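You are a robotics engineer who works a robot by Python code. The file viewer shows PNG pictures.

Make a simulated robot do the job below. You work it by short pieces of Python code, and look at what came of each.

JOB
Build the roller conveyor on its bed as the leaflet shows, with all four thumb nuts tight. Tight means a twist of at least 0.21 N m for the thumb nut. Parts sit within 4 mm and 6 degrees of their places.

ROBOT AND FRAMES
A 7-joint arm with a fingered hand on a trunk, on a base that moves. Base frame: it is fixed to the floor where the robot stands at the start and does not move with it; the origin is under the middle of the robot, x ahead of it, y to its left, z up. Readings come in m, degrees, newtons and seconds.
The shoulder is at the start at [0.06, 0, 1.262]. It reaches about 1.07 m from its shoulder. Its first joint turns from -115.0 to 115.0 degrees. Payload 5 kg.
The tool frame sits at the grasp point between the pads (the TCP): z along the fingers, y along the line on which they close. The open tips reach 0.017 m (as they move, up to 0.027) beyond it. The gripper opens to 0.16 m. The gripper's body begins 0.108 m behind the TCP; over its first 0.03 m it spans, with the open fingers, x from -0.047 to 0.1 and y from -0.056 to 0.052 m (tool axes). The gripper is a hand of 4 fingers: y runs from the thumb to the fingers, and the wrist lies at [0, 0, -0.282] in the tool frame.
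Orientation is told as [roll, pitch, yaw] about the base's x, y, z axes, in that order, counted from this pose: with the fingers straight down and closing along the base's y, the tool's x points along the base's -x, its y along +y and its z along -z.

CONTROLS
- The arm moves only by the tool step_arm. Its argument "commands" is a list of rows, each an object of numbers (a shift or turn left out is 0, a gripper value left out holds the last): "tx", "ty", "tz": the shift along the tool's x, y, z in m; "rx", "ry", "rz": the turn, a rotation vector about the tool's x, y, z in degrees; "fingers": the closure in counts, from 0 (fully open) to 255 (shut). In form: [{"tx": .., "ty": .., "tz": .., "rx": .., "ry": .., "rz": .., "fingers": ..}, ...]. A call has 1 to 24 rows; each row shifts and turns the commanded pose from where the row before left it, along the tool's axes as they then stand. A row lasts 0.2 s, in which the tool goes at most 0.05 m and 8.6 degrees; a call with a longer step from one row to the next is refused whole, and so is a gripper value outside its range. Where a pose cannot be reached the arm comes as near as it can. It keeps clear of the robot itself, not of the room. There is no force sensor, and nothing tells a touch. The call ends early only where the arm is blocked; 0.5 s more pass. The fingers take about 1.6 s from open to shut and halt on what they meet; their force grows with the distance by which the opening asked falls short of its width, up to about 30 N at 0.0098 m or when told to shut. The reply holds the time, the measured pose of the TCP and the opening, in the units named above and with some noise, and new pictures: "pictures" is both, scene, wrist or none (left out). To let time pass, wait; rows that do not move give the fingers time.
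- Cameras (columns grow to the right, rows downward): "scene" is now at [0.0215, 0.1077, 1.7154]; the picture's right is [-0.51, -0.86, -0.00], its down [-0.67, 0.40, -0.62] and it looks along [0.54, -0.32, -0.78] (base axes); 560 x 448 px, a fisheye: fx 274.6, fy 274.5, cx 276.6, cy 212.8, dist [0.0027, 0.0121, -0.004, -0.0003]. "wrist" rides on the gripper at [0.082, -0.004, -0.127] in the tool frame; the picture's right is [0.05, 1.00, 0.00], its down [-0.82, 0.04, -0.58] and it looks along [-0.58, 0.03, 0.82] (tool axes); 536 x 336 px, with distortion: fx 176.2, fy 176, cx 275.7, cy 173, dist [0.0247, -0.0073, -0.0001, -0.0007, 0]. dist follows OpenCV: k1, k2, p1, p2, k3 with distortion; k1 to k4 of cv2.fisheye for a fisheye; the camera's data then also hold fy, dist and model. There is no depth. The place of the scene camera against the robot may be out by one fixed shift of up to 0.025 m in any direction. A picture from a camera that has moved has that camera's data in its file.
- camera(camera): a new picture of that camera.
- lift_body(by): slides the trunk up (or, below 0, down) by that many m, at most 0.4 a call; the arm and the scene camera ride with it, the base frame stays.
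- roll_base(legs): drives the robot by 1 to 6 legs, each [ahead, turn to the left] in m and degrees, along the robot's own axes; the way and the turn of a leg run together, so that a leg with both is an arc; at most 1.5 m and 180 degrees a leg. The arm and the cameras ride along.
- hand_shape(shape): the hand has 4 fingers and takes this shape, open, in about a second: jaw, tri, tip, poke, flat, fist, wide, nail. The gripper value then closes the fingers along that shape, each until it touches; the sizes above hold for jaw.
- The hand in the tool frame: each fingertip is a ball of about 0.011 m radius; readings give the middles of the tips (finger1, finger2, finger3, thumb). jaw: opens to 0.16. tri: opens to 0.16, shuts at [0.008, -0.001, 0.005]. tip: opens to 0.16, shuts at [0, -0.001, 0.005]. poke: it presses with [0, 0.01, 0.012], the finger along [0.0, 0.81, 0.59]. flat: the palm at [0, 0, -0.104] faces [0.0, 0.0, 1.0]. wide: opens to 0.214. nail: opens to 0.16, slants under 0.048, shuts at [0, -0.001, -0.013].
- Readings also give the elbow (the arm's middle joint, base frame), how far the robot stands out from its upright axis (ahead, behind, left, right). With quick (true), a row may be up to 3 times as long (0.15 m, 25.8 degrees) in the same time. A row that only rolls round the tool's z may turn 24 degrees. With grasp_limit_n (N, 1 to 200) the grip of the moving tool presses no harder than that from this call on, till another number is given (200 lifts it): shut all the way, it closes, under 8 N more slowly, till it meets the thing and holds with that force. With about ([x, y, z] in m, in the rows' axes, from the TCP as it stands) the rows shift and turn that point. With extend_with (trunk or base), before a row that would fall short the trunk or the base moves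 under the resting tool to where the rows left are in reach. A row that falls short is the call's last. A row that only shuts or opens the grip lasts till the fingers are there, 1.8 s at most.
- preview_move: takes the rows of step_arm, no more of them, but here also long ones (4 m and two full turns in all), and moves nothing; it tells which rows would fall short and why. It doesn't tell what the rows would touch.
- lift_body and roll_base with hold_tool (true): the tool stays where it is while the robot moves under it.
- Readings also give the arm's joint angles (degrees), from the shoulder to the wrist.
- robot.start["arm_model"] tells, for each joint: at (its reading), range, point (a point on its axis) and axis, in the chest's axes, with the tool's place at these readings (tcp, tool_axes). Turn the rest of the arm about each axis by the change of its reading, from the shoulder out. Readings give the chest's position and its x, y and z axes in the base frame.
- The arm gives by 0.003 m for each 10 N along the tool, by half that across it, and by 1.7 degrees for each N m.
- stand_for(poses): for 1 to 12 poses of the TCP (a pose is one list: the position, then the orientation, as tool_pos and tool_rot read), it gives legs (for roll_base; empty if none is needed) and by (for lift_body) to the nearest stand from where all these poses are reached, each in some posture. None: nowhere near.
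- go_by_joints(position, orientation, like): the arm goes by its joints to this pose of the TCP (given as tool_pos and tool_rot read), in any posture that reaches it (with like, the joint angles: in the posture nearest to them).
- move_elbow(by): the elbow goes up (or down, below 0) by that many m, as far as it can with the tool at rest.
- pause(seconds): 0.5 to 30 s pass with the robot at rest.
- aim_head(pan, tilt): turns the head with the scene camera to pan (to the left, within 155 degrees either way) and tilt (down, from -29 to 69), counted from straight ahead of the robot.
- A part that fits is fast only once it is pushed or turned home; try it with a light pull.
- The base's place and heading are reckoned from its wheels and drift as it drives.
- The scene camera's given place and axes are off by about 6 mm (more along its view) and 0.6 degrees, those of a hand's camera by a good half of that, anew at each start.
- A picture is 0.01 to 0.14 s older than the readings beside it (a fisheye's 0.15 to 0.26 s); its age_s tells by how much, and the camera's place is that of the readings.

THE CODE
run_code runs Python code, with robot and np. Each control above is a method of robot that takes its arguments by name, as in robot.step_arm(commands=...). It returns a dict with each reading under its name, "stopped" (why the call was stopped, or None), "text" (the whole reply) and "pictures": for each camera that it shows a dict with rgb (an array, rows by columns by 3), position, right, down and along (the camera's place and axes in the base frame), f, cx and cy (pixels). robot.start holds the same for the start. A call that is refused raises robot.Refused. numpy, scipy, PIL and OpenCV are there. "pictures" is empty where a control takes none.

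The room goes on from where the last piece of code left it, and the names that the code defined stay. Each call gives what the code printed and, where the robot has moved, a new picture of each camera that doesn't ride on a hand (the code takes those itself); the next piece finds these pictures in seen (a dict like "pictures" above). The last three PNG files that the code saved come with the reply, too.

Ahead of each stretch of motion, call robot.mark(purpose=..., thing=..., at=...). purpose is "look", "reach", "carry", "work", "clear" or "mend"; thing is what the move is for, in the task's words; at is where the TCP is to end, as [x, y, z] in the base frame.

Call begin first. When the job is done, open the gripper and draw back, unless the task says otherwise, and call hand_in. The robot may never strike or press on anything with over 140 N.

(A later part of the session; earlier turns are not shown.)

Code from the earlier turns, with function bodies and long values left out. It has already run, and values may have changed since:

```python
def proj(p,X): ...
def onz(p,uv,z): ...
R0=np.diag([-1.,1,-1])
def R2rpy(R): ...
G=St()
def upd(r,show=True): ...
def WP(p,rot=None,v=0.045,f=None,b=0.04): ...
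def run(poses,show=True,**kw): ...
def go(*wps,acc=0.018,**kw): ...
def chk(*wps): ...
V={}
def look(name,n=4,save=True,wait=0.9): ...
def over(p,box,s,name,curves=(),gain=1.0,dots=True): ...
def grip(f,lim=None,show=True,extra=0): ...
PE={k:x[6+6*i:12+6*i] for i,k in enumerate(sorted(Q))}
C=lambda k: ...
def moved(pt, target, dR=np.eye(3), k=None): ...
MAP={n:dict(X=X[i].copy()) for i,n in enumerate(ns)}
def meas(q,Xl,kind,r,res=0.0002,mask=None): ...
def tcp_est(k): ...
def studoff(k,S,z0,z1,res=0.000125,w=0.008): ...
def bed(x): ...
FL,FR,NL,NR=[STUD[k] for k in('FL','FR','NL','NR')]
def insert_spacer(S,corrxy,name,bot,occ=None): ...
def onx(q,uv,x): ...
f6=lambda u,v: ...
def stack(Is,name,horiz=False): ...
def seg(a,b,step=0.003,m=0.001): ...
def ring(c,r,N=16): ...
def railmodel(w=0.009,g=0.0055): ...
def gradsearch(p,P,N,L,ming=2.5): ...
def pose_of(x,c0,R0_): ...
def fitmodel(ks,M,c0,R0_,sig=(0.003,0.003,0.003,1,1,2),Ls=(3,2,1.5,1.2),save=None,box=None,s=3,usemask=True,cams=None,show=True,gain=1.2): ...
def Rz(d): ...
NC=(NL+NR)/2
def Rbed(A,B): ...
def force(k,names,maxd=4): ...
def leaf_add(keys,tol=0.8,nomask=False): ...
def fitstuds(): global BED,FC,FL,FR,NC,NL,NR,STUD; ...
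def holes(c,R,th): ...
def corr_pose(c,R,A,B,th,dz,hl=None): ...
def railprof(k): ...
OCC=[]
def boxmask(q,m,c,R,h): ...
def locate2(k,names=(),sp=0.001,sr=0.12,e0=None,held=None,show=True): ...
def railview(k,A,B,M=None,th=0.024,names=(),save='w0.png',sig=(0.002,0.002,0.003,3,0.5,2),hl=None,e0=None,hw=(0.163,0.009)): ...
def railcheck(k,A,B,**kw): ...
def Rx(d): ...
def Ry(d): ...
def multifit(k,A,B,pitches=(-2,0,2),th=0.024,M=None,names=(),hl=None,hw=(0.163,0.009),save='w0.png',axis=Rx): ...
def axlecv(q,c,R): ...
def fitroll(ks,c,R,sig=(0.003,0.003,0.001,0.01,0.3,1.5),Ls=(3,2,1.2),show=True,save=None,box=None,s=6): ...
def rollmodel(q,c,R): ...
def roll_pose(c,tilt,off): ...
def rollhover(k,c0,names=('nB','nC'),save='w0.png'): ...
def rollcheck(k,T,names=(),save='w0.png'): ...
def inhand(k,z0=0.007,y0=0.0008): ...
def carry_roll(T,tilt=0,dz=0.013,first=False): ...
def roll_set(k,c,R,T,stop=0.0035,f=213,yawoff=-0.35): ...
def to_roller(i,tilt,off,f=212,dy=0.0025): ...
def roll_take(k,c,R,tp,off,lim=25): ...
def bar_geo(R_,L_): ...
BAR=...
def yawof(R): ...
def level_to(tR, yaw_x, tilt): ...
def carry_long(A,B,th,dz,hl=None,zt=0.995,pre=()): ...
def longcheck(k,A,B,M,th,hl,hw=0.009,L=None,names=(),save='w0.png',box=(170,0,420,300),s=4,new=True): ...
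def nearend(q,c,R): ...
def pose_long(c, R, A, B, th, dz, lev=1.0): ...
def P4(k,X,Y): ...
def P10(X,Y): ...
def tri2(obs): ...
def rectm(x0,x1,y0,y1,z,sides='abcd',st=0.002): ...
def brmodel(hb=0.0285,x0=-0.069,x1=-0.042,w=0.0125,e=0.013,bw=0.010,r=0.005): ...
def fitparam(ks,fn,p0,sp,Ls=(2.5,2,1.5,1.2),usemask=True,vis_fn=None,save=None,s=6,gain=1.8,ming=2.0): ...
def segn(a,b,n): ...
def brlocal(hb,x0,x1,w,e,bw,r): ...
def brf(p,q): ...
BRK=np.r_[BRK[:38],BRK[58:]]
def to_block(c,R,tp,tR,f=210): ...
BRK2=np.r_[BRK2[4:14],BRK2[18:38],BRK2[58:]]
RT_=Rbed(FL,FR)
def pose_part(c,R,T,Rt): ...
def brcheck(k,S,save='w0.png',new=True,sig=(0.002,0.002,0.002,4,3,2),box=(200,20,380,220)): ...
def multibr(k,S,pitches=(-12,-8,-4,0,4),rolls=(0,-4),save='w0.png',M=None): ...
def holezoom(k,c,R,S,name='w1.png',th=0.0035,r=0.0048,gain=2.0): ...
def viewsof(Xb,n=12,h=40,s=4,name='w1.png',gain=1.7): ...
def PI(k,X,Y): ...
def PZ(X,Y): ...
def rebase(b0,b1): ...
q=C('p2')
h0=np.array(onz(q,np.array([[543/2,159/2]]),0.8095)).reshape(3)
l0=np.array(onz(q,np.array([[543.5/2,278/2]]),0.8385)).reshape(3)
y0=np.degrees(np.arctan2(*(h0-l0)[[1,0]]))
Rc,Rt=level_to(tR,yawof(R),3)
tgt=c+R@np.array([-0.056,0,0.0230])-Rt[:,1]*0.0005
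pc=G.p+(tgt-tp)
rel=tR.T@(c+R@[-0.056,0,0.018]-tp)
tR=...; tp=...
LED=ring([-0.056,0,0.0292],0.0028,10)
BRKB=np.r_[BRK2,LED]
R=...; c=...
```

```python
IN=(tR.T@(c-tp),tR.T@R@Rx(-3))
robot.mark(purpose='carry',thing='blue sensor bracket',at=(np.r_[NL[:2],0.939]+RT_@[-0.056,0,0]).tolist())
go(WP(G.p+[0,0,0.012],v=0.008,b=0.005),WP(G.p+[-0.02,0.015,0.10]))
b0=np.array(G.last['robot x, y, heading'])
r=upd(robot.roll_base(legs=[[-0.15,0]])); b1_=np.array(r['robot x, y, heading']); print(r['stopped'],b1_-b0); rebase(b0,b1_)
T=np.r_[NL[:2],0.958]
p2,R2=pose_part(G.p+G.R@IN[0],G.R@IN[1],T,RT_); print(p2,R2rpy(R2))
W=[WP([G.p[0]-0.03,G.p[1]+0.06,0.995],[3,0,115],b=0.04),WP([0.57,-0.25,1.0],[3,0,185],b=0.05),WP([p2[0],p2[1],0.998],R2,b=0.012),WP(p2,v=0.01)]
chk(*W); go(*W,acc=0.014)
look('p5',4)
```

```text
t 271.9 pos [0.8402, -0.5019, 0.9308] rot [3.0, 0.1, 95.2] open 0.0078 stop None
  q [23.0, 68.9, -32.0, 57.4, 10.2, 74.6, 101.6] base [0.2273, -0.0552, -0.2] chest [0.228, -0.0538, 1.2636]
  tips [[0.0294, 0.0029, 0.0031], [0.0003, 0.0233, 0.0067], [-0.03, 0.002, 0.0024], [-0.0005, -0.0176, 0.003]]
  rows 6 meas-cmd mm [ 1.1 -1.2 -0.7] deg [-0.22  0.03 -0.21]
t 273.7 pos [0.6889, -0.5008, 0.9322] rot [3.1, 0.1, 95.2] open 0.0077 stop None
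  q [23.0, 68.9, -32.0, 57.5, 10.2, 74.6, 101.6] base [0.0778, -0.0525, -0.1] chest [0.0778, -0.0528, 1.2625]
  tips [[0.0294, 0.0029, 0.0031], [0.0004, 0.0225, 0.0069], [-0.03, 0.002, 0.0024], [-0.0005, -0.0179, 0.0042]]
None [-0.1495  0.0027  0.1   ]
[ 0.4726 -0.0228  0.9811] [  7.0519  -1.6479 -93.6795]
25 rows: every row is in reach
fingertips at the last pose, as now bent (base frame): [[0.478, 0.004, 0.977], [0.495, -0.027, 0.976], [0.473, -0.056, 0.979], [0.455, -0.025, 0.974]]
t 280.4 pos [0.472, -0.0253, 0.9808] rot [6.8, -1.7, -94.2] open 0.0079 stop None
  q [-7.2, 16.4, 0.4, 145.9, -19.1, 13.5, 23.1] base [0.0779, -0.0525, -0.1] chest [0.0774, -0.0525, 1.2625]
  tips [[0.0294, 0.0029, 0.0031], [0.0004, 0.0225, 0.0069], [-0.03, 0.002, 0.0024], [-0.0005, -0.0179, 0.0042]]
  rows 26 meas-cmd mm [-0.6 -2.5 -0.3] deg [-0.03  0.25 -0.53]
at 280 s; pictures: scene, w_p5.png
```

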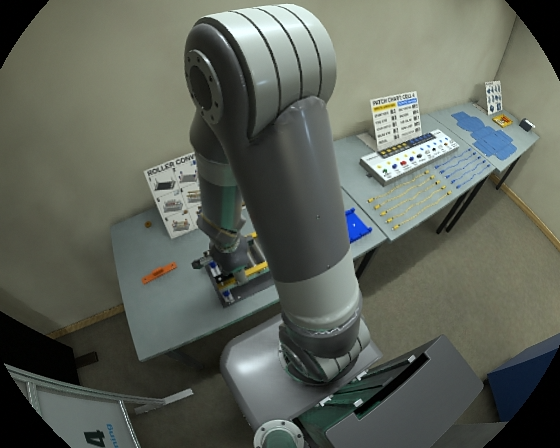

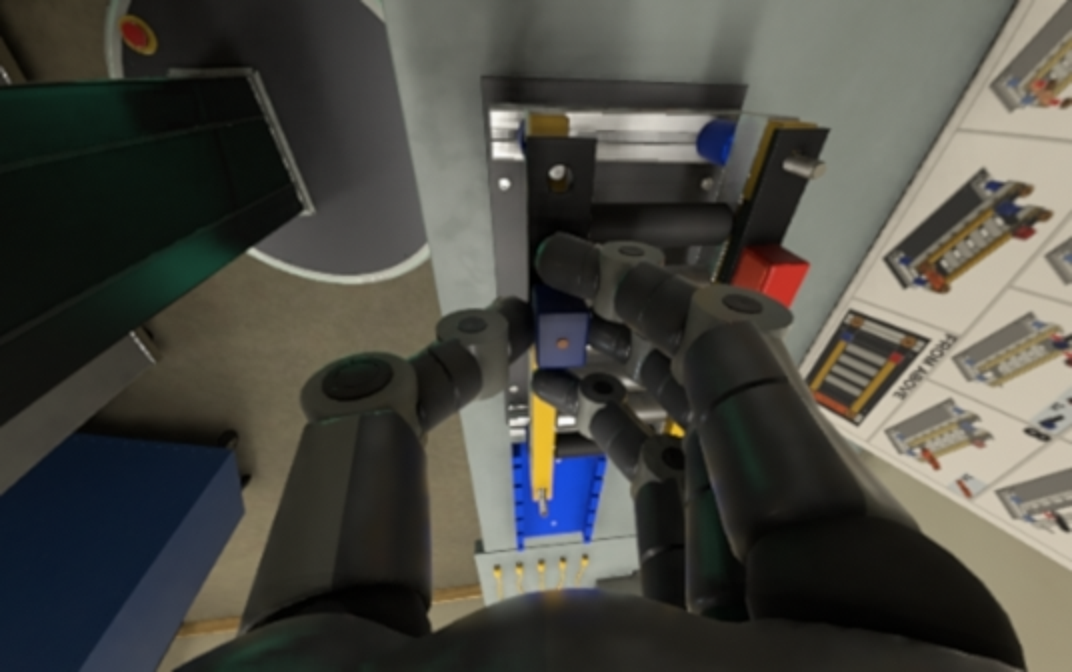

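```python
E0=np.zeros(6)
def loc(k,held=None,names=(),it=1,sp=0.001,sr=0.12,show=True):
    e=E0.copy()
    for i in range(it):
        locate2(k,names,sp=sp,sr=sr,e0=e,held=held,show=show and i==it-1); e=PE[k].copy()
PE['p5']=np.zeros(6); tp,tR=tcp_est('p5'); Rr=tR@IN[1]
held=(tp+tR@IN[0]+Rr@[-0.028,0,0.01],Rr,np.array([0.044,0.014,0.02]))
loc('p5',held,('sNL','sFL'),it=3,sp=0.003,sr=0.3)
c,R,tp,tR=multibr('p5',NL,pitches=(0,3),rolls=(-4,0,4),M=BRKB)
holezoom('p5',c,R,NL)
```

```text
p5 located ['sFL', 'sNR', 'sNL'] 22 edges 25 mm [-1.81  1.72 -0.02] deg [-0.11 -0.12  0.18] res [0.28 0.38 0.12] 0.17
0 -4 308 [0.4788 0.0317 0.9541] [-3.6  0.8  0.4]
0 0 300 [0.4788 0.0317 0.9541] [-1.1  0.8 -0.7]
0 4 303 [0.4788 0.0317 0.9541] [ 2.1  0.5 -1.4]
3 -4 311 [0.4787 0.0316 0.9539] [-3.7  1.1  0.4]
3 0 303 [0.4788 0.0316 0.9539] [-1.3  1.1 -0.6]
3 4 300 [0.4788 0.0317 0.9539] [ 2.   0.8 -1.4]
['p5'] c [0.4787 0.0317 0.954 ] dmm [-0.07  0.04  0.11] ddeg [ 0.1  -0.2   0.17] sd [0.15 0.15 0.36] [0.61 1.23 0.65] n 74 med px 0.22
hole-stud [-0.8 -0.3 14.3] rpy rel [-3.9  1.   0.6]
at 280 s; pictures: w0.png, w1.png
```

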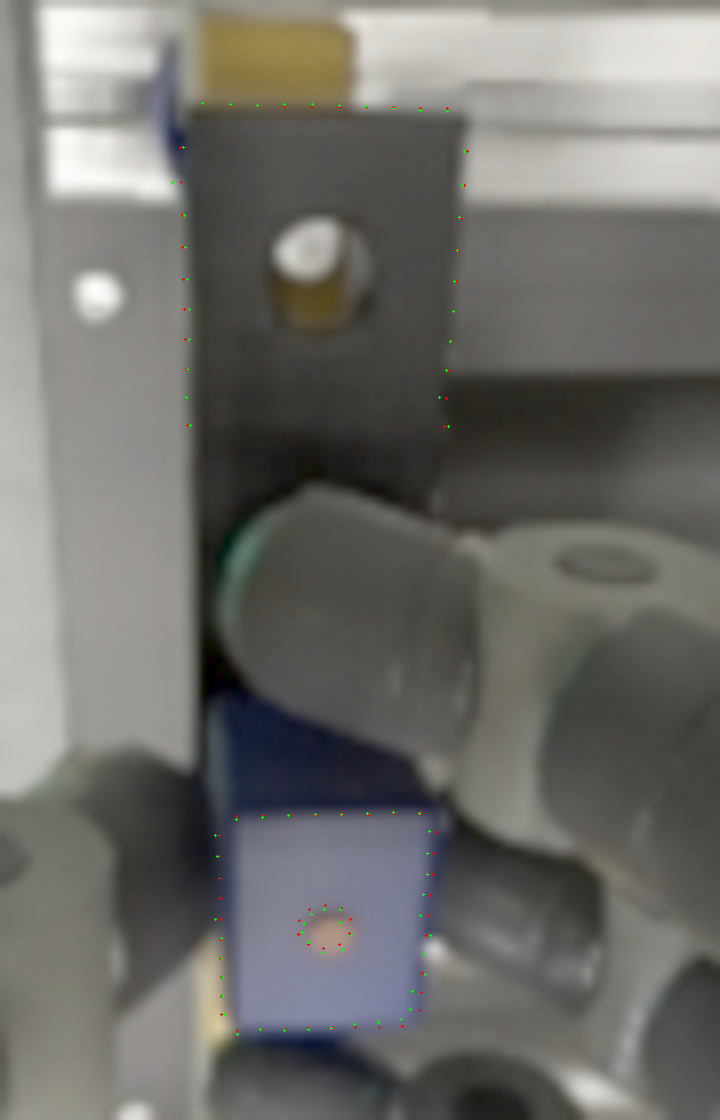

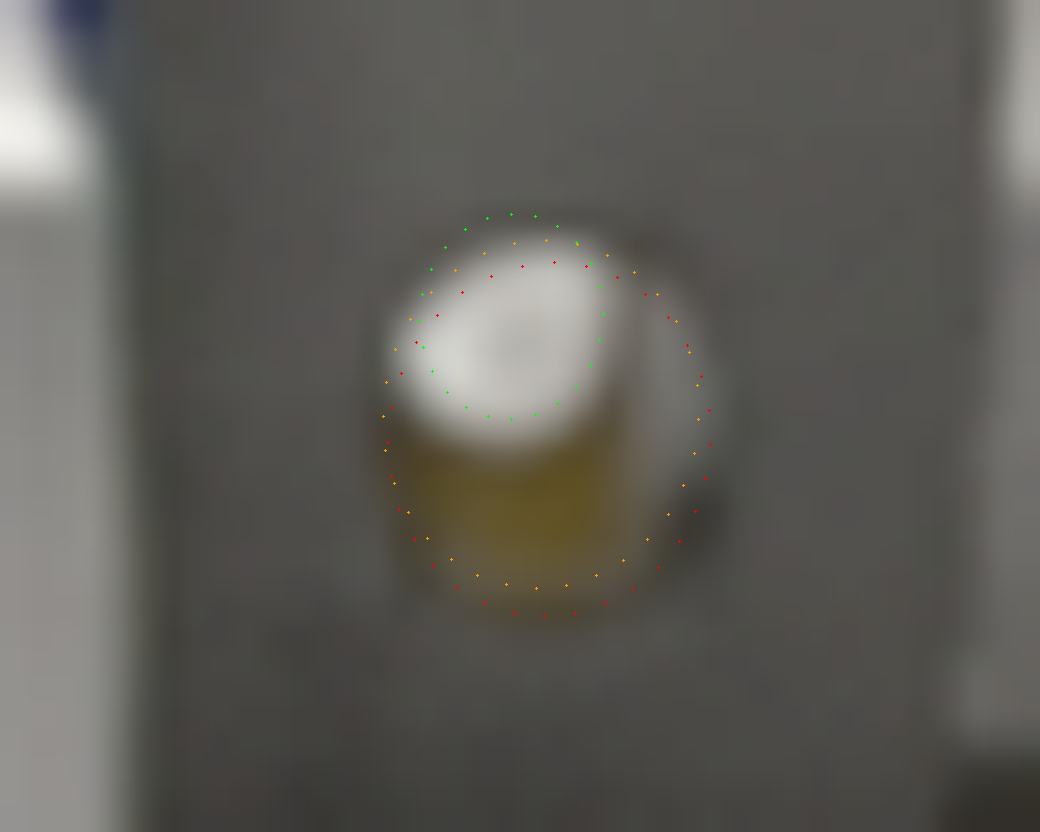

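```python
E0=PE['p5'].copy()
IN=(tR.T@(c-tp),tR.T@R)
p2,R2=pose_part(c,R@Rx(1.2),np.r_[NL[:2]+[0.0001,-0.0008],0.9440],RT_)
go(WP(p2,R2,v=0.005))
def brlook(k,S,pitches=(0,),rolls=(0,),M=None,save=None):
    look(k,4,save=False,wait=0.3); PE[k]=E0.copy(); tp,tR=tcp_est(k); Rr=tR@IN[1]
    loc(k,(tp+tR@IN[0]+Rr@[-0.028,0,0.01],Rr,np.array([0.044,0.014,0.02])),('sNL',))
    return multibr(k,S,pitches=pitches,rolls=rolls,M=M,save=save)
c,R,tp,tR=brlook('p6',NL,M=BRKB)
holezoom('p6',c,R,NL)
```

```text
t 281.6 pos [0.4738, -0.0285, 0.9692] rot [4.0, -0.8, -94.5] open 0.0079 stop None
  q [-1.7, 19.4, 4.3, 143.6, -16.7, 15.6, 18.4] base [0.0779, -0.0525, -0.1] chest [0.0778, -0.0529, 1.2625]
  tips [[0.0294, 0.0029, 0.0031], [0.0004, 0.0225, 0.0069], [-0.03, 0.002, 0.0024], [-0.0005, -0.0179, 0.0042]]
  rows 4 meas-cmd mm [-0.6 -4.7 -1.1] deg [-0.07  0.3  -0.26]
p6 located ['sNL'] 17 edges 34 mm [-0.52  1.66 -1.66] deg [-0.05 -0.06  0.13] res [0.02] 0.16
0 0 309 [0.4807 0.0291 0.9438] [-2.5  0.5  0.6]
['p6'] c [0.4807 0.0291 0.9438] dmm [ 0.01 -0.03  0.  ] ddeg [-0.   -0.52  0.23] sd [0.12 0.16 0.37] [0.61 1.07 0.53] n 72 med px 0.19
hole-stud [ 1.2 -2.8  4.1] rpy rel [-3.   0.5  0.8]
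at 282 s; pictures: scene, w1.png
```

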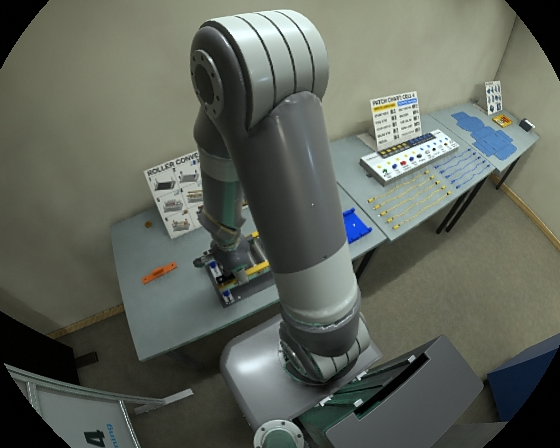

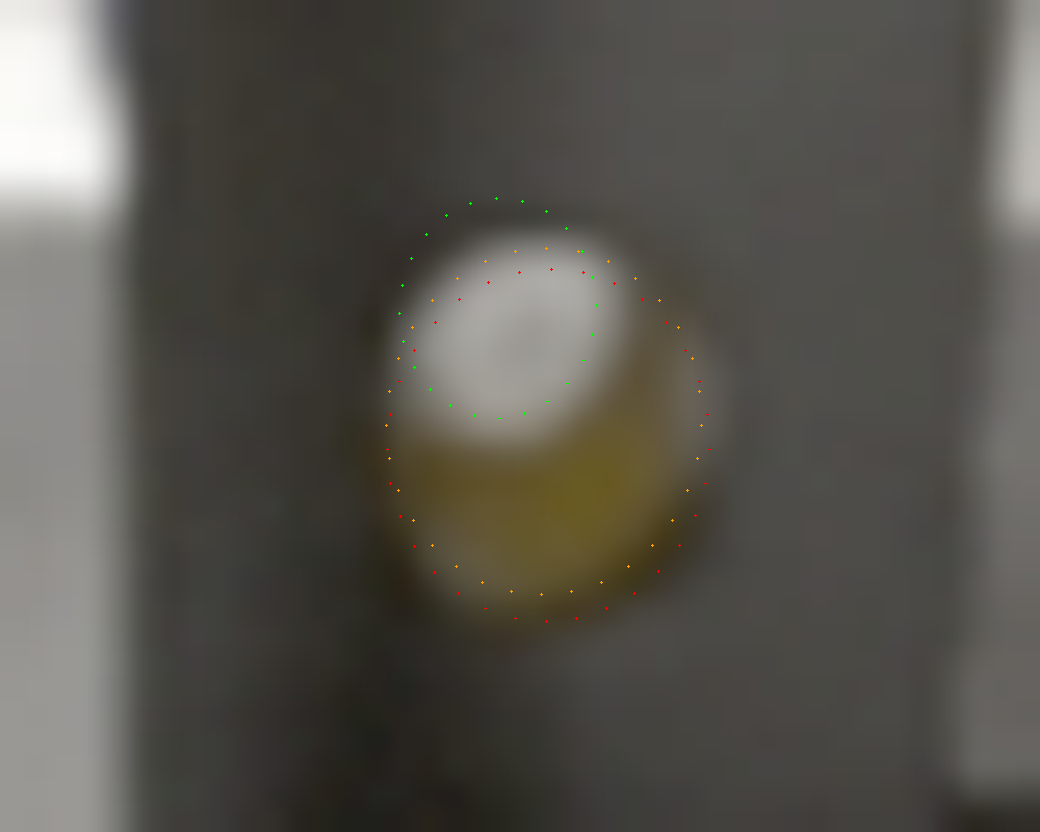

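```python
IN=(tR.T@(c-tp),tR.T@R)
run([(G.p+[-0.0008,0.0017,-0.0008],G.R,None)]*2)
c,R,tp,tR=brlook('p7',NL,M=BRKB)
holezoom('p7',c,R,NL)
```

```text
t 282.2 pos [0.4729, -0.0257, 0.9692] rot [4.1, -0.8, -94.5] open 0.0079 stop None
  q [-2.3, 19.5, 4.1, 143.8, -16.7, 15.3, 18.9] base [0.0779, -0.0525, -0.1] chest [0.0773, -0.0525, 1.2625]
  tips [[0.0294, 0.0029, 0.0031], [0.0004, 0.0225, 0.0069], [-0.03, 0.002, 0.0024], [-0.0005, -0.0179, 0.0042]]
  rows 2 meas-cmd mm [-0.7 -3.6 -0.3] deg [-0.08  0.2  -0.25]
p7 located ['sFL', 'sNL'] 17 edges 32 mm [-0.91  1.95 -0.79] deg [-0.04 -0.25  0.23] res [0.61 0.23] 0.18
0 0 305 [0.4786 0.0314 0.9419] [-3.6  0.4  1.1]
['p7'] c [0.4786 0.0314 0.9419] dmm [-0.   -0.02 -0.05] ddeg [-0.15 -0.1   0.05] sd [0.13 0.15 0.36] [0.6  1.07 0.54] n 72 med px 0.19
hole-stud [-0.9 -0.5  2.2] rpy rel [-3.7  0.5  1.2]
at 282 s; pictures: scene, w1.png
```

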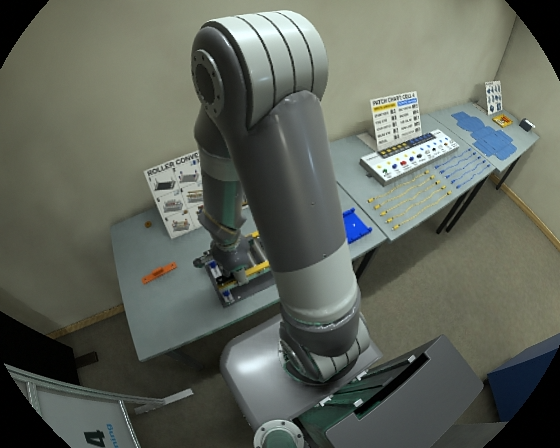

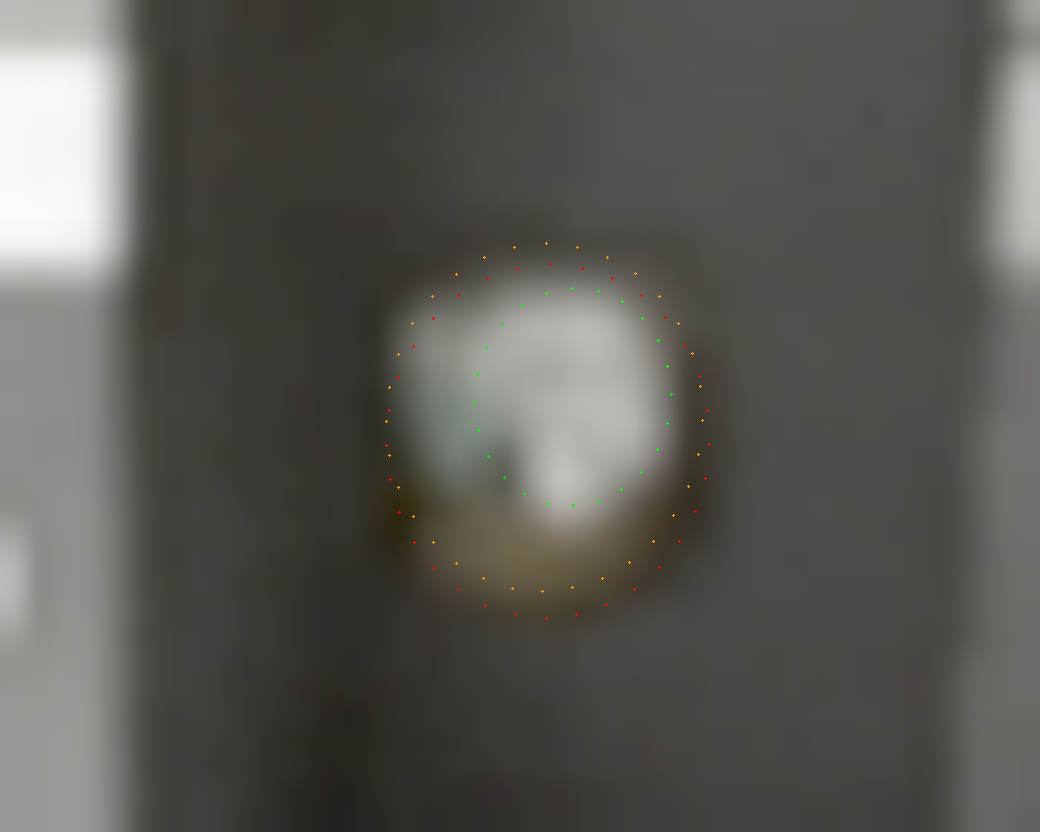

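```python
IN=(tR.T@(c-tp),tR.T@R)
p2=G.p+[0.0005,0.0003,0]
run([(p2,G.R,None),(p2-[0,0,0.002],G.R,None),(p2-[0,0,0.005],G.R,None)])
c,R,tp,tR=brlook('p8',NL,pitches=(-5,0),M=BRKB,save='w0.png')
```

```text
t 283.3 pos [0.4737, -0.0241, 0.9637] rot [4.1, -0.8, -94.5] open 0.0079 stop None
  q [-2.7, 20.4, 3.8, 143.5, -16.8, 14.5, 19.4] base [0.0779, -0.0525, -0.1] chest [0.0773, -0.0526, 1.2625]
  tips [[0.0294, 0.0029, 0.0031], [0.0004, 0.0225, 0.0069], [-0.03, 0.002, 0.0024], [-0.0005, -0.0179, 0.0042]]
  rows 3 meas-cmd mm [-0.4 -2.3 -0.8] deg [-0.08  0.2  -0.25]
p8 located ['sNL'] 16 edges 33 mm [-1.44  1.27 -0.22] deg [-0.06 -0.08  0.14] res [0.02] 0.15
-5 0 329 [0.4805 0.0322 0.9388] [-3.3 -0.3  1. ]
0 0 328 [0.4806 0.0321 0.9385] [-3.4  0.2  1. ]
['p8'] c [0.4806 0.0321 0.9385] dmm [ 0.03 -0.1  -0.32] ddeg [-0.49 -0.02 -0.04] sd [0.12 0.15 0.38] [0.63 1.03 0.5 ] n 73 med px 0.21
hole-stud [ 1.   0.2 -1.2] rpy rel [-3.3  0.1  1. ]
at 283 s; pictures: scene, w0.png
```

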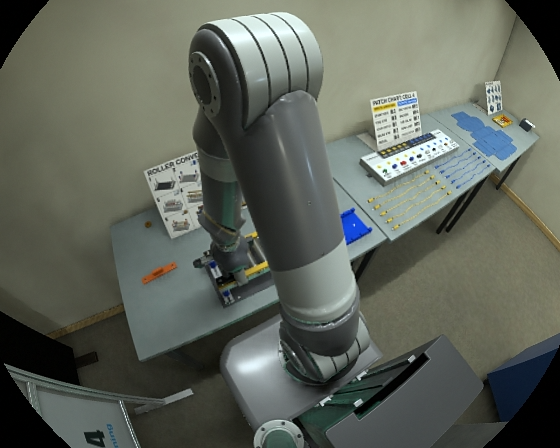

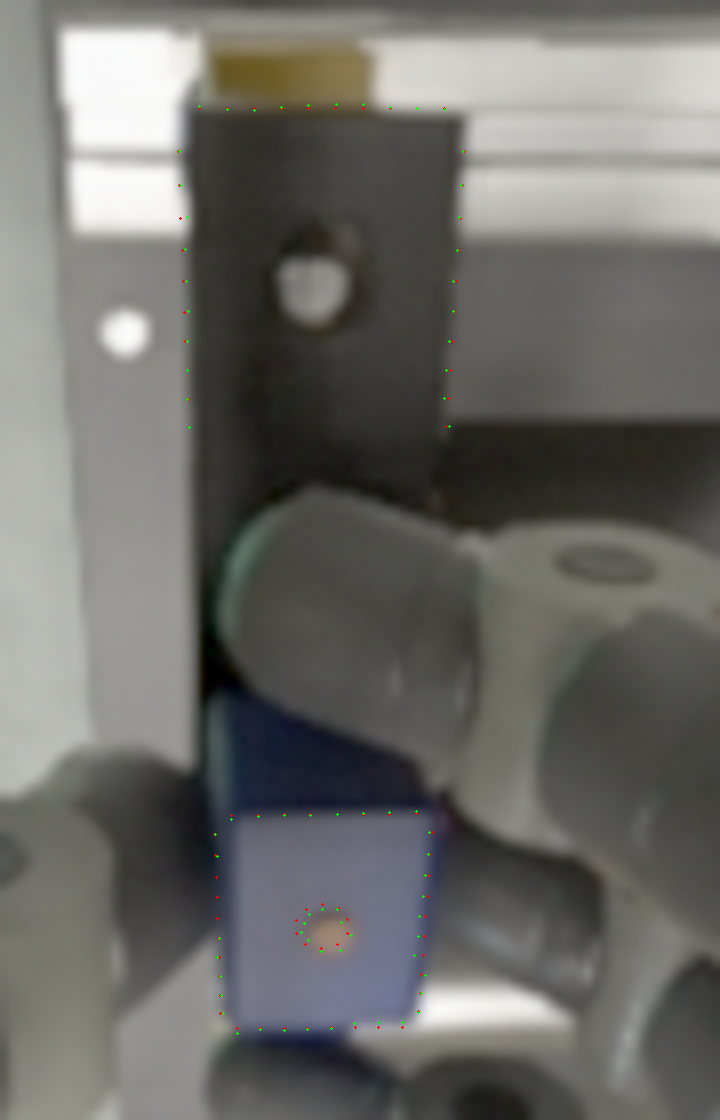

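```python
IN=(tR.T@(c-tp),tR.T@R)
p2,R2=moved(c,c+[-0.0005,-0.0007,-0.0152],RT_@Rz(-0.7)@Rx(1.5)@RT_.T)
go(WP(p2,R2,v=0.006))
c,R,tp,tR=brlook('p9',NL,pitches=(-5,0),M=BRKB)
def lipcheck(k,c,R,Cc):
    cb,Rbb=fitmodel(k,BAR[(BAR[:,0]<0.02)|(BAR[:,0]>0.161)],np.r_[Cc[:2],0.9127],RT_,sig=(0.002,0.002,0.0003,0.1,0.1,0.5))
    lipc=c+R@np.array([-0.055,0,-0.0085]); print('lip centre in bar frame',np.round(Rbb.T@(lipc-cb)*1e3,1),'hole',np.round(Rbb.T@(c-0.0035*R[:,2]-cb)*1e3,1))
    q=C(k); over(V[k],(200,20,380,290),4,'w0.png',[(proj(q,c+BRK2[:,:3]@R.T),(255,0,0)),(proj(q,cb+BAR[:,:3]@Rbb.T),(0,128,255))],gain=1.5)
lipcheck('p9',c,R,NC)
```

```text
t 284.3 pos [0.4734, -0.026, 0.9486] rot [2.8, -0.8, -95.0] open 0.0079 stop None
  q [-2.9, 23.6, 3.2, 142.5, -16.5, 13.4, 20.0] base [0.0779, -0.0525, -0.1] chest [0.078, -0.0518, 1.2639]
  tips [[0.0294, 0.0029, 0.0031], [0.0004, 0.0225, 0.0069], [-0.03, 0.002, 0.0024], [-0.0005, -0.0179, 0.0042]]
  rows 3 meas-cmd mm [-0.2 -3.5 -0.8] deg [-0.05 -0.01 -0.07]
p9 located ['sFL', 'sNR'] 13 edges 36 mm [-1.01  1.71 -2.31] deg [-0.07 -0.09  0.22] res [0.71 0.1 ] 0.14
-5 0 316 [0.4797 0.0305 0.9226] [-1.2 -0.  -0.4]
0 0 318 [0.4797 0.0304 0.9223] [-1.2  0.5 -0.4]
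['p9'] c [0.4798 0.0304 0.9223] dmm [0.08 0.02 0.01] ddeg [ 0.01  0.5  -0.4 ] sd [0.14 0.19 0.42] [0.63 1.13 0.62] n 71 med px 0.25
hole-stud [  0.1  -1.5 -17.4] rpy rel [-0.7  0.5 -0.8]
['p9'] c [ 0.4735 -0.1142  0.9128] dmm [-0.13 -1.05  0.09] ddeg [-0.01 -0.    0.17] sd [0.15 0.14 0.25] [0.08 0.1  0.07] n 76 med px 0.3
lip centre in bar frame [89.6  0.2  1.5] hole [144.7  -0.7   6. ]
at 284 s; pictures: scene, w0.png
```

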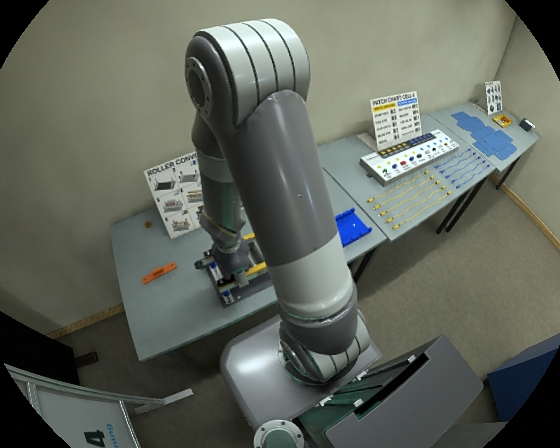

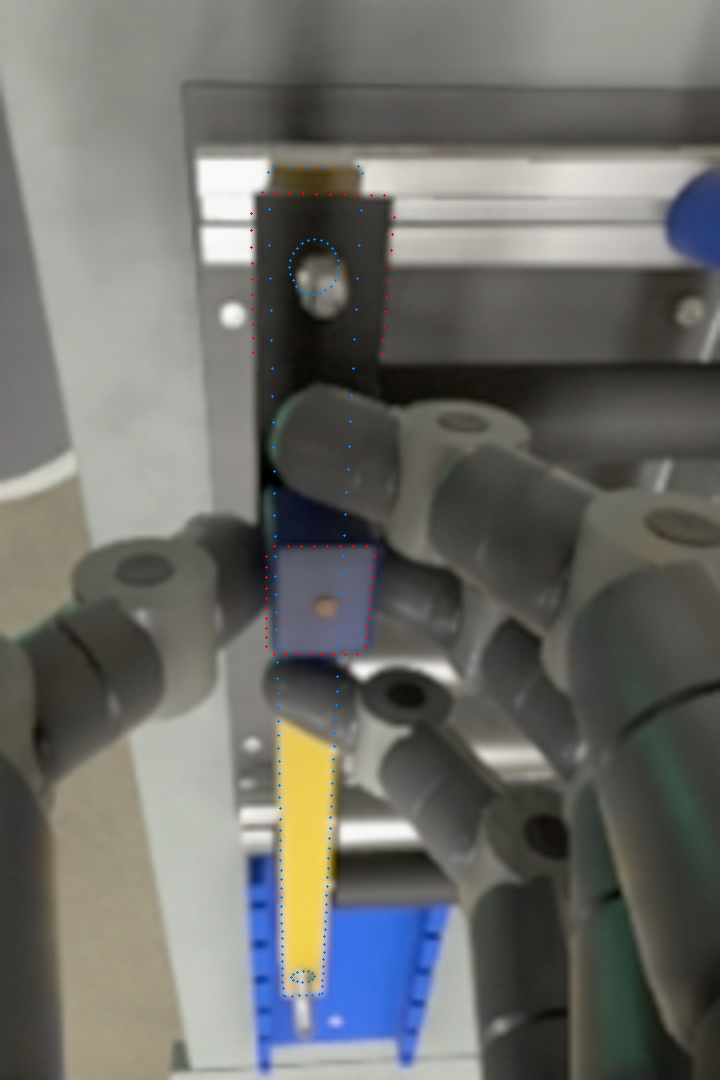

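```python
IN=(tR.T@(c-tp),tR.T@R)
p2=G.p+[-0.0003,0.0003,0]
run([(p2-[0,0,0.002],G.R,None),(p2-[0,0,0.0055],G.R,None)])
c,R,tp,tR=brlook('p10',NL,pitches=(-3,0),M=BRKB); lipcheck('p10',c,R,NC)
if c[2]<0.9195:
    robot.mark(purpose='clear',thing='blue sensor bracket',at=(G.p+[0,0,0.06]).tolist())
    grip(197)
    look('p11',4,save=False,wait=0.3); loc('p11',(np.r_[NL[:2],0.927]+RT_@[-0.028,0,0],RT_,np.array([0.044,0.014,0.02])),('sNL',)); tp,tR=tcp_est('p11')
    c,R=fitmodel('p11',BRKB,np.r_[NL[:2],0.917],RT_,sig=(0.002,0.002,0.002,2,3,2),usemask=False,save='w0.png',box=(200,20,480,220),s=4,gain=1.5)
    print(np.round(R2rpy(RT_.T@R@R0),1))
```

```text
t 285.1 pos [0.4739, -0.026, 0.943] rot [2.8, -0.8, -95.0] open 0.0079 stop None
  q [-3.4, 24.5, 2.7, 142.4, -16.5, 12.3, 20.6] base [0.0779, -0.0525, -0.1] chest [0.0781, -0.0521, 1.2639]
  tips [[0.0294, 0.0029, 0.0031], [0.0004, 0.0225, 0.0069], [-0.03, 0.002, 0.0024], [-0.0005, -0.0179, 0.0042]]
  rows 2 meas-cmd mm [ 0.6 -3.8 -0.9] deg [-0.05 -0.01 -0.07]
p10 located ['sNR', 'sNL'] 10 edges 37 mm [-0.65  1.69 -0.53] deg [-0.07 -0.06  0.27] res [0.12 0.07] 0.12
-3 0 328 [0.4806 0.031  0.9181] [ 0.  -0.5 -1.2]
0 0 314 [0.4806 0.0308 0.9176] [ 0.2 -0.  -1.2]
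['p10'] c [0.4806 0.0308 0.9177] dmm [ 0.01 -0.23 -0.38] ddeg [-0.32  0.42 -0.12] sd [0.12 0.23 0.47] [0.67 1.16 0.58] n 72 med px 0.28
hole-stud [  0.9  -1.1 -22. ] rpy rel [ 0.4 -0.2 -1.3]
['p10'] c [ 0.473  -0.1138  0.9128] dmm [-0.64 -0.64  0.14] ddeg [-0.04 -0.   -0.11] sd [0.13 0.15 0.25] [0.08 0.1  0.07] n 76 med px 0.24
lip centre in bar frame [89.8 -0.1 -3.8] hole [144.8  -1.3   1.5]
t 286.3 pos [0.4735, -0.0259, 0.9432] rot [2.8, -0.8, -95.0] open 0.0351 stop None
  q [-3.4, 24.5, 2.7, 142.4, -16.5, 12.3, 20.6] base [0.0779, -0.0525, -0.1] chest [0.0779, -0.0521, 1.2639]
  tips [[0.0295, 0.0282, 0.0063], [-0.0003, 0.0297, 0.0071], [-0.0299, 0.0269, 0.0064], [0.0005, -0.0302, 0.0031]]
p11 located ['sNR', 'sNL'] 8 edges 46 mm [-0.91  1.62 -0.72] deg [-0.07 -0.08  0.28] res [0.12 0.15] 0.15
['p11'] c [0.4805 0.0312 0.9174] dmm [ 0.77 -0.68  0.37] ddeg [ 2.22 -0.84 -1.27] sd [0.13 0.2  0.47] [0.6  1.15 0.57] n 75 med px 0.19
[-0.7 -2.3 -1.3]
at 286 s; pictures: scene, w0.png
```

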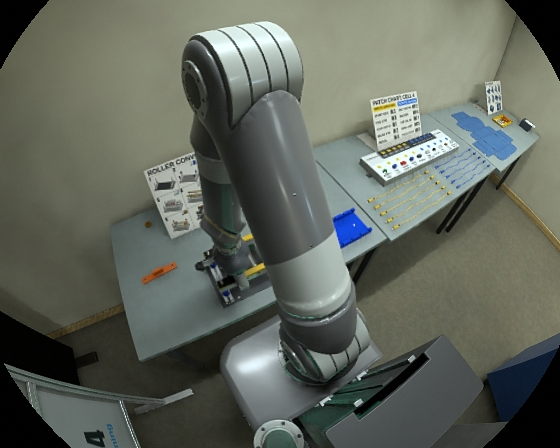

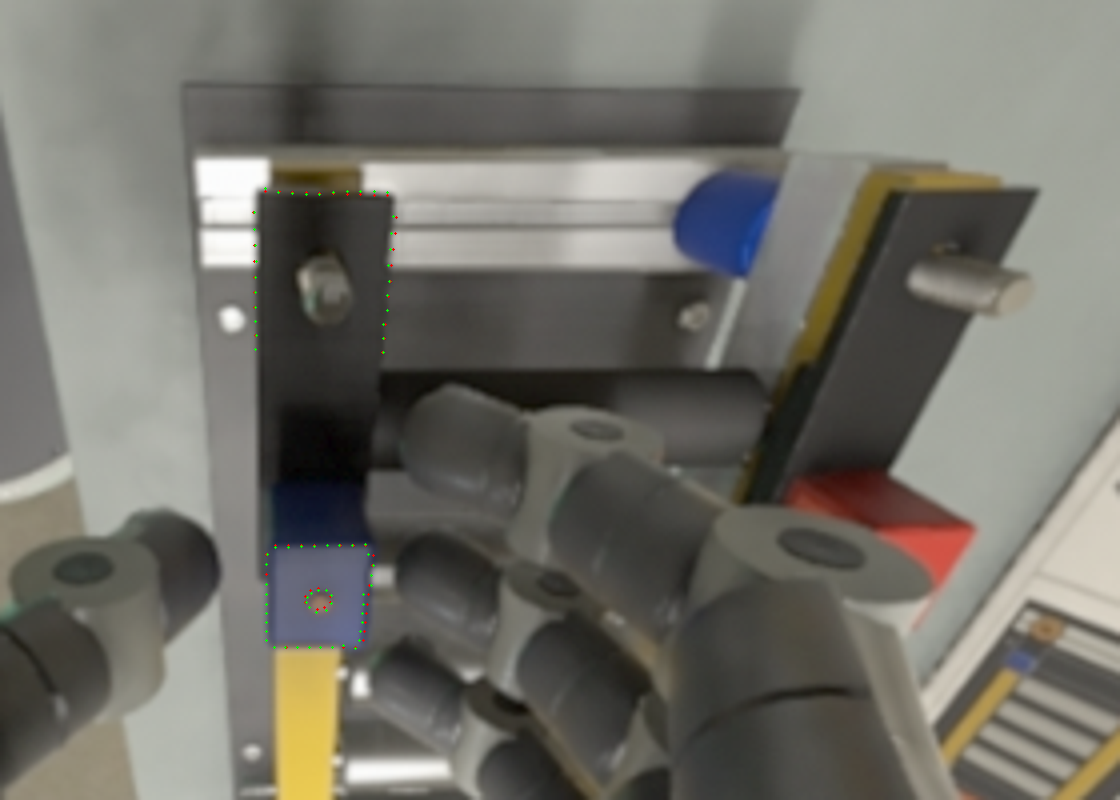

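```python
OCC.append((np.r_[NL[:2],0.93]+RT_@[-0.028,0,0],RT_.copy(),np.array([0.044,0.014,0.017])))
E0=(PE['p11']+PE['p8']+PE['p7'])/3; print(E0)
info=viewsof(np.array([0.694,0.2295,0.815]),12,45,4,'w0.png',gain=1.5)
import os; print([f for f in os.listdir('.') if 'lea' in f.lower()])
over(V['o1'],(370,0,536,130),7,'w1.png',[],gain=1.2)
```

```text
[-0.0011  0.0016 -0.0006 -0.001  -0.0024  0.0038]
a5 0.171 [0.689 0.131 0.955] [420.  64.]
m4 0.186 [0.658 0.1   0.943] [232. 204.]
m1 0.206 [0.651 0.101 0.97 ] [236. 187.]
a4 0.235 [0.687 0.134 1.03 ] [368.  60.]
e2 0.243 [0.508 0.318 0.945] [488. 170.]
e1 0.273 [0.508 0.32  0.994] [441. 148.]
e3 0.346 [0.529 0.307 1.109] [378. 106.]
l4 0.524 [ 0.451 -0.179  1.034] [501. 208.]
m9 0.545 [ 0.601 -0.255  1.048] [234. 272.]
h3 0.558 [ 0.447 -0.218  1.038] [520. 214.]
m7 0.56 [ 0.6   -0.255  1.081] [235. 259.]
b5 0.599 [ 0.506 -0.272  1.083] [521. 177.]
[]
at 286 s; pictures: w0.png, w1.png
```

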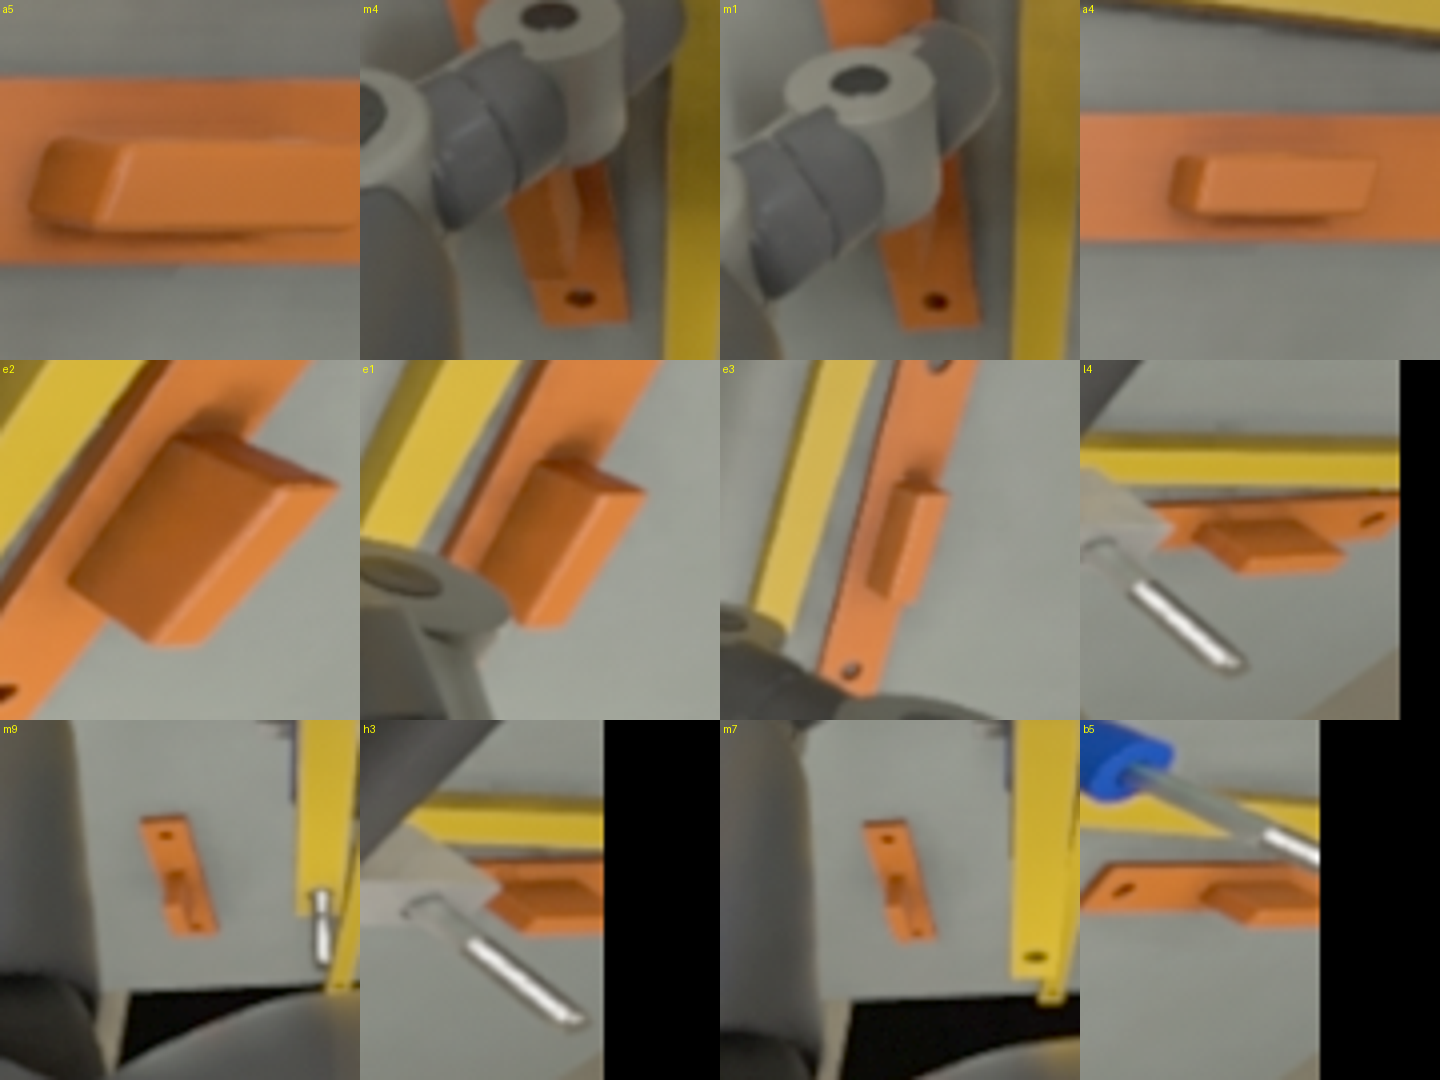

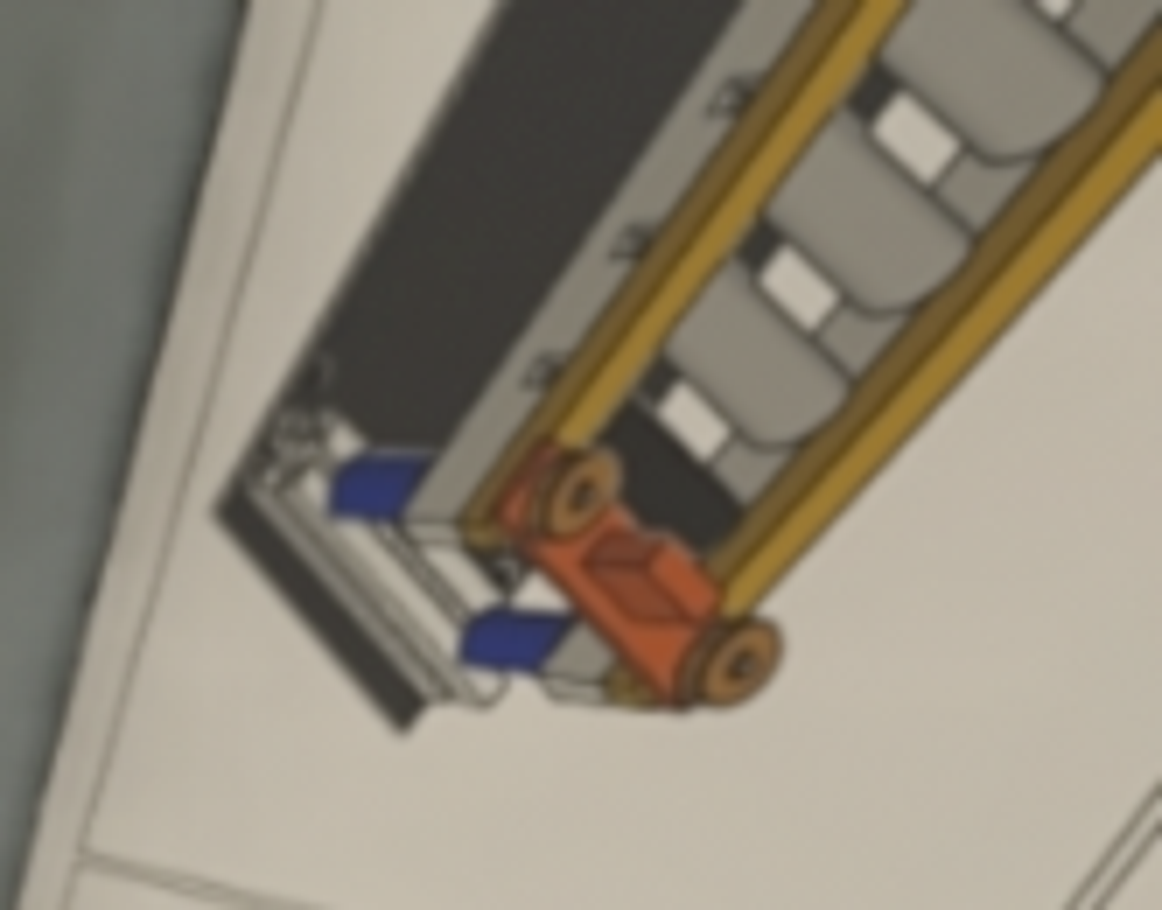

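```python
def eslocal(L,W,hl,fl,fw,fh,fo=0,r=0.0048):
    return np.r_[segn([0.03,-W,0],[L,-W,0],14),segn([0.03,W,0],[L,W,0],14),segn([-L,-W,0],[-0.03,-W,0],12),segn([-L,W,0],[-0.03,W,0],12),segn([L,-W,0],[L,W,0],10),segn([-L,-W,0],[-L,W,0],8),
      ring([hl,0,0],r,20),ring([-hl,0,0],r,12),
      segn([-fl,fo-fw,fh],[fl,fo-fw,fh],12),segn([-fl,fo+fw,fh],[fl,fo+fw,fh],12),segn([-fl,fo-fw,fh],[-fl,fo+fw,fh],4),segn([fl,fo-fw,fh],[fl,fo+fw,fh],4)]
pts={'top near-left':[PI('e2',290,486),PI('e1',612,490),PI('e3',925,490),PI('a4',1376,160)],
'top far-left':[PI('e2',340,486),PI('e1',648,490),PI('e3',950,492),PI('a4',1365,212)],
'top near-right':[PI('e2',155,645),PI('e1',526,628),PI('e3',890,600),PI('a4',1208,157),PI('a5',130,143)],
'top far-right':[PI('e2',200,645),PI('e1',560,628),PI('e3',912,602),PI('a4',1198,212),PI('a5',100,225)]}
for n,o in pts.items(): print(n,*tri2(o))
def esf(p,q):
    M=eslocal(*p[4:11]); R=Rz(p[3]); return np.c_[p[:3]+M[:,:3]@R.T,M[:,3:]@R.T]
pe=fitparam(['a4','e3','e1','m1','a5','e2','m5'],esf,[0.694,0.2295,0.805,92.5,0.075,0.014,0.061,0.022,0.006,0.026,0],[.002,.002,.001,2,.002,.001,.001,.003,.002,.003,.002],save='w0.png',s=4)
```

```text
top near-left [0.6889 0.2502 0.8273] [[1.1, 0.1], [-1.6, -0.2], [-0.5, 0.6], [0.7, 1.3]]
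top far-left [0.6983 0.2504 0.8277] [[1.8, 0.2], [-0.5, -0.2], [-0.2, -0.0], [-0.4, -0.1]]
top near-right [0.6896 0.2098 0.8282] [[0.5, 0.7], [-0.9, -0.6], [-0.4, 0.3], [0.7, 0.6], [-0.4, 0.8]]
top far-right [0.6997 0.2099 0.8282] [[0.8, 0.7], [-0.3, -0.5], [0.4, -0.2], [-0.1, -0.6], [-0.7, -0.2]]
p [0.694, 0.2296, 0.8052, 92.4801, 0.0748, 0.0139, 0.0609, 0.0203, 0.0057, 0.0232, -0.0001] sd [0.0, 0.0, 0.0001, 0.0292, 0.0001, 0.0, 0.0001, 0.0001, 0.0001, 0.0001, 0.0001] med 0.15
at 286 s; pictures: w0.png
```

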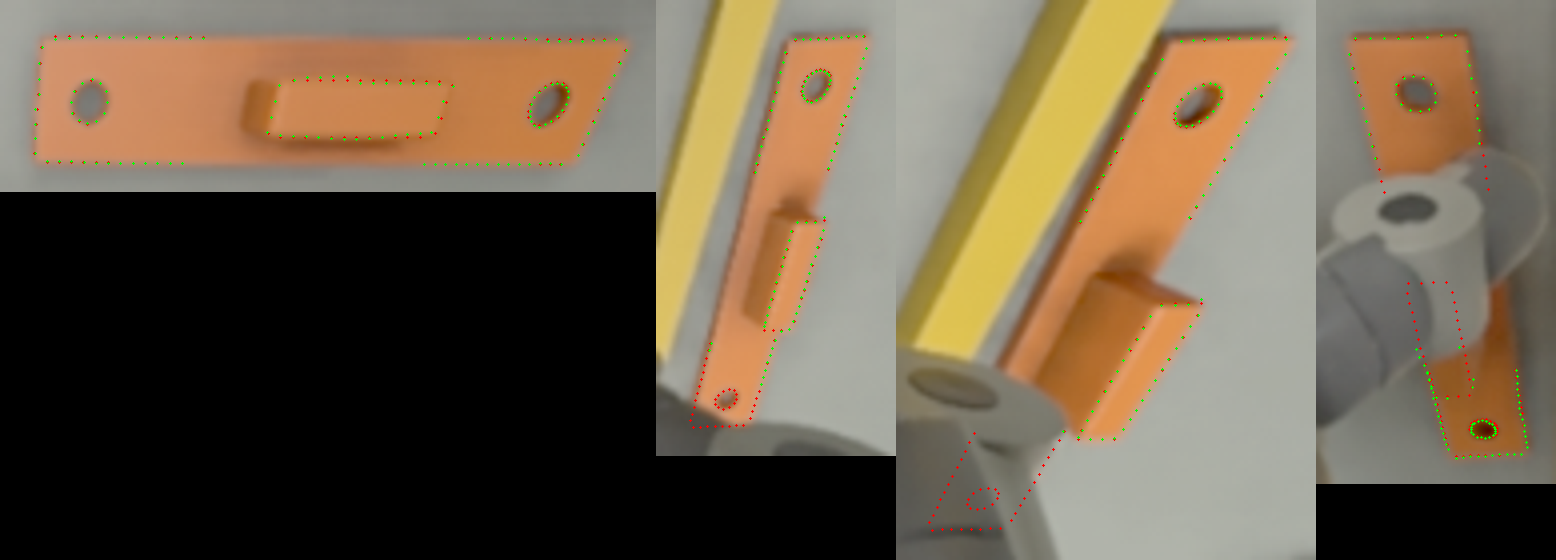

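```python
ES=eslocal(0.075,0.014,0.061,0.0203,0.0057,0.0232)
cE=pe[:3].copy(); yE=pe[3]
pg=cE+[0,0,0.0190]-E0[:3]*[1,1,0]
robot.mark(purpose='clear',thing='blue sensor bracket',at=(G.p+[0,0,0.045]).tolist())
go(WP(G.p+[0,0,0.015],v=0.015,b=0.005),WP(G.p+[0.004,0.006,0.047]))
robot.mark(purpose='reach',thing='end stop',at=pg.tolist())
r=upd(robot.hand_shape(shape='tip')); G.f=0
W=[WP([pg[0]-0.01,pg[1]-0.01,0.985],[3.5,0,yE-180],f=190,b=0.06),WP(pg+[0,0,0.06],f=212,b=0.01),WP(pg+[0,0,0.028],v=0.02)]
chk(*W); go(*W)
look('q1',4,wait=0.5); PE['q1']=E0.copy(); tp,tR=tcp_est('q1')
c,R=fitmodel('q1',ES,cE,Rz(yE),sig=(0.003,0.003,0.001,0.2,0.2,1),save='w0.png',box=(200,40,380,260),s=5); print(tp,tR.T@(c-tp))
```

```text
t 287.6 pos [0.4767, -0.0187, 0.9899] rot [2.8, -0.8, -95.0] open 0.0359 stop None
  q [-0.8, 16.6, 6.6, 142.1, -15.7, 22.0, 15.8] base [0.0779, -0.0525, -0.1] chest [0.0777, -0.0521, 1.2639]
  tips [[0.0295, 0.0282, 0.0063], [0.0007, 0.0291, 0.007], [-0.0301, 0.0295, 0.0053], [0.0001, -0.0306, 0.0039]]
  rows 4 meas-cmd mm [-0.6 -2.5 -1. ] deg [-0.05 -0.01 -0.07]
t 288.5 pos [0.4771, -0.019, 0.9897] rot [2.8, -0.8, -95.0] open 0.1596 stop None
  q [-0.8, 16.6, 6.6, 142.1, -15.7, 21.9, 15.8] base [0.0779, -0.0525, -0.1] chest [0.0779, -0.0521, 1.2639]
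  tips [[0.0298, 0.1151, -0.0073], [-0.0002, 0.089, 0.0068], [-0.0303, 0.1151, -0.0068], [0.0002, -0.0884, 0.0059]]
13 rows: every row is in reach
fingertips at the last pose, as now bent (base frame): [[0.81, 0.257, 0.863], [0.785, 0.226, 0.847], [0.811, 0.197, 0.863], [0.607, 0.219, 0.838]]
t 291.6 pos [0.6941, 0.2222, 0.8487] rot [3.3, -0.1, -88.0] open 0.0271 stop None
  q [-21.9, 58.9, 7.6, 86.7, -24.6, 37.7, 26.0] base [0.0779, -0.0525, -0.1] chest [0.078, -0.0519, 1.2638]
  tips [[0.03, 0.1194, -0.0083], [0.0, 0.0171, 0.0043], [-0.03, 0.1186, -0.0099], [-0.0001, -0.0259, 0.003]]
  rows 13 meas-cmd mm [-0.9 -5.8 -3.5] deg [-0.11  0.2  -0.48]
['q1'] c [0.6944 0.2289 0.8048] dmm [ 0.45 -0.69 -0.45] ddeg [ 0.06 -0.01  0.01] sd [0.09 0.1  0.32] [0.17 0.19 0.09] n 122 med px 0.15
[0.6945 0.2248 0.848 ] [ 0.0043 -0.0026  0.0432]
at 292 s; pictures: scene, w_q1.png, w0.png
```

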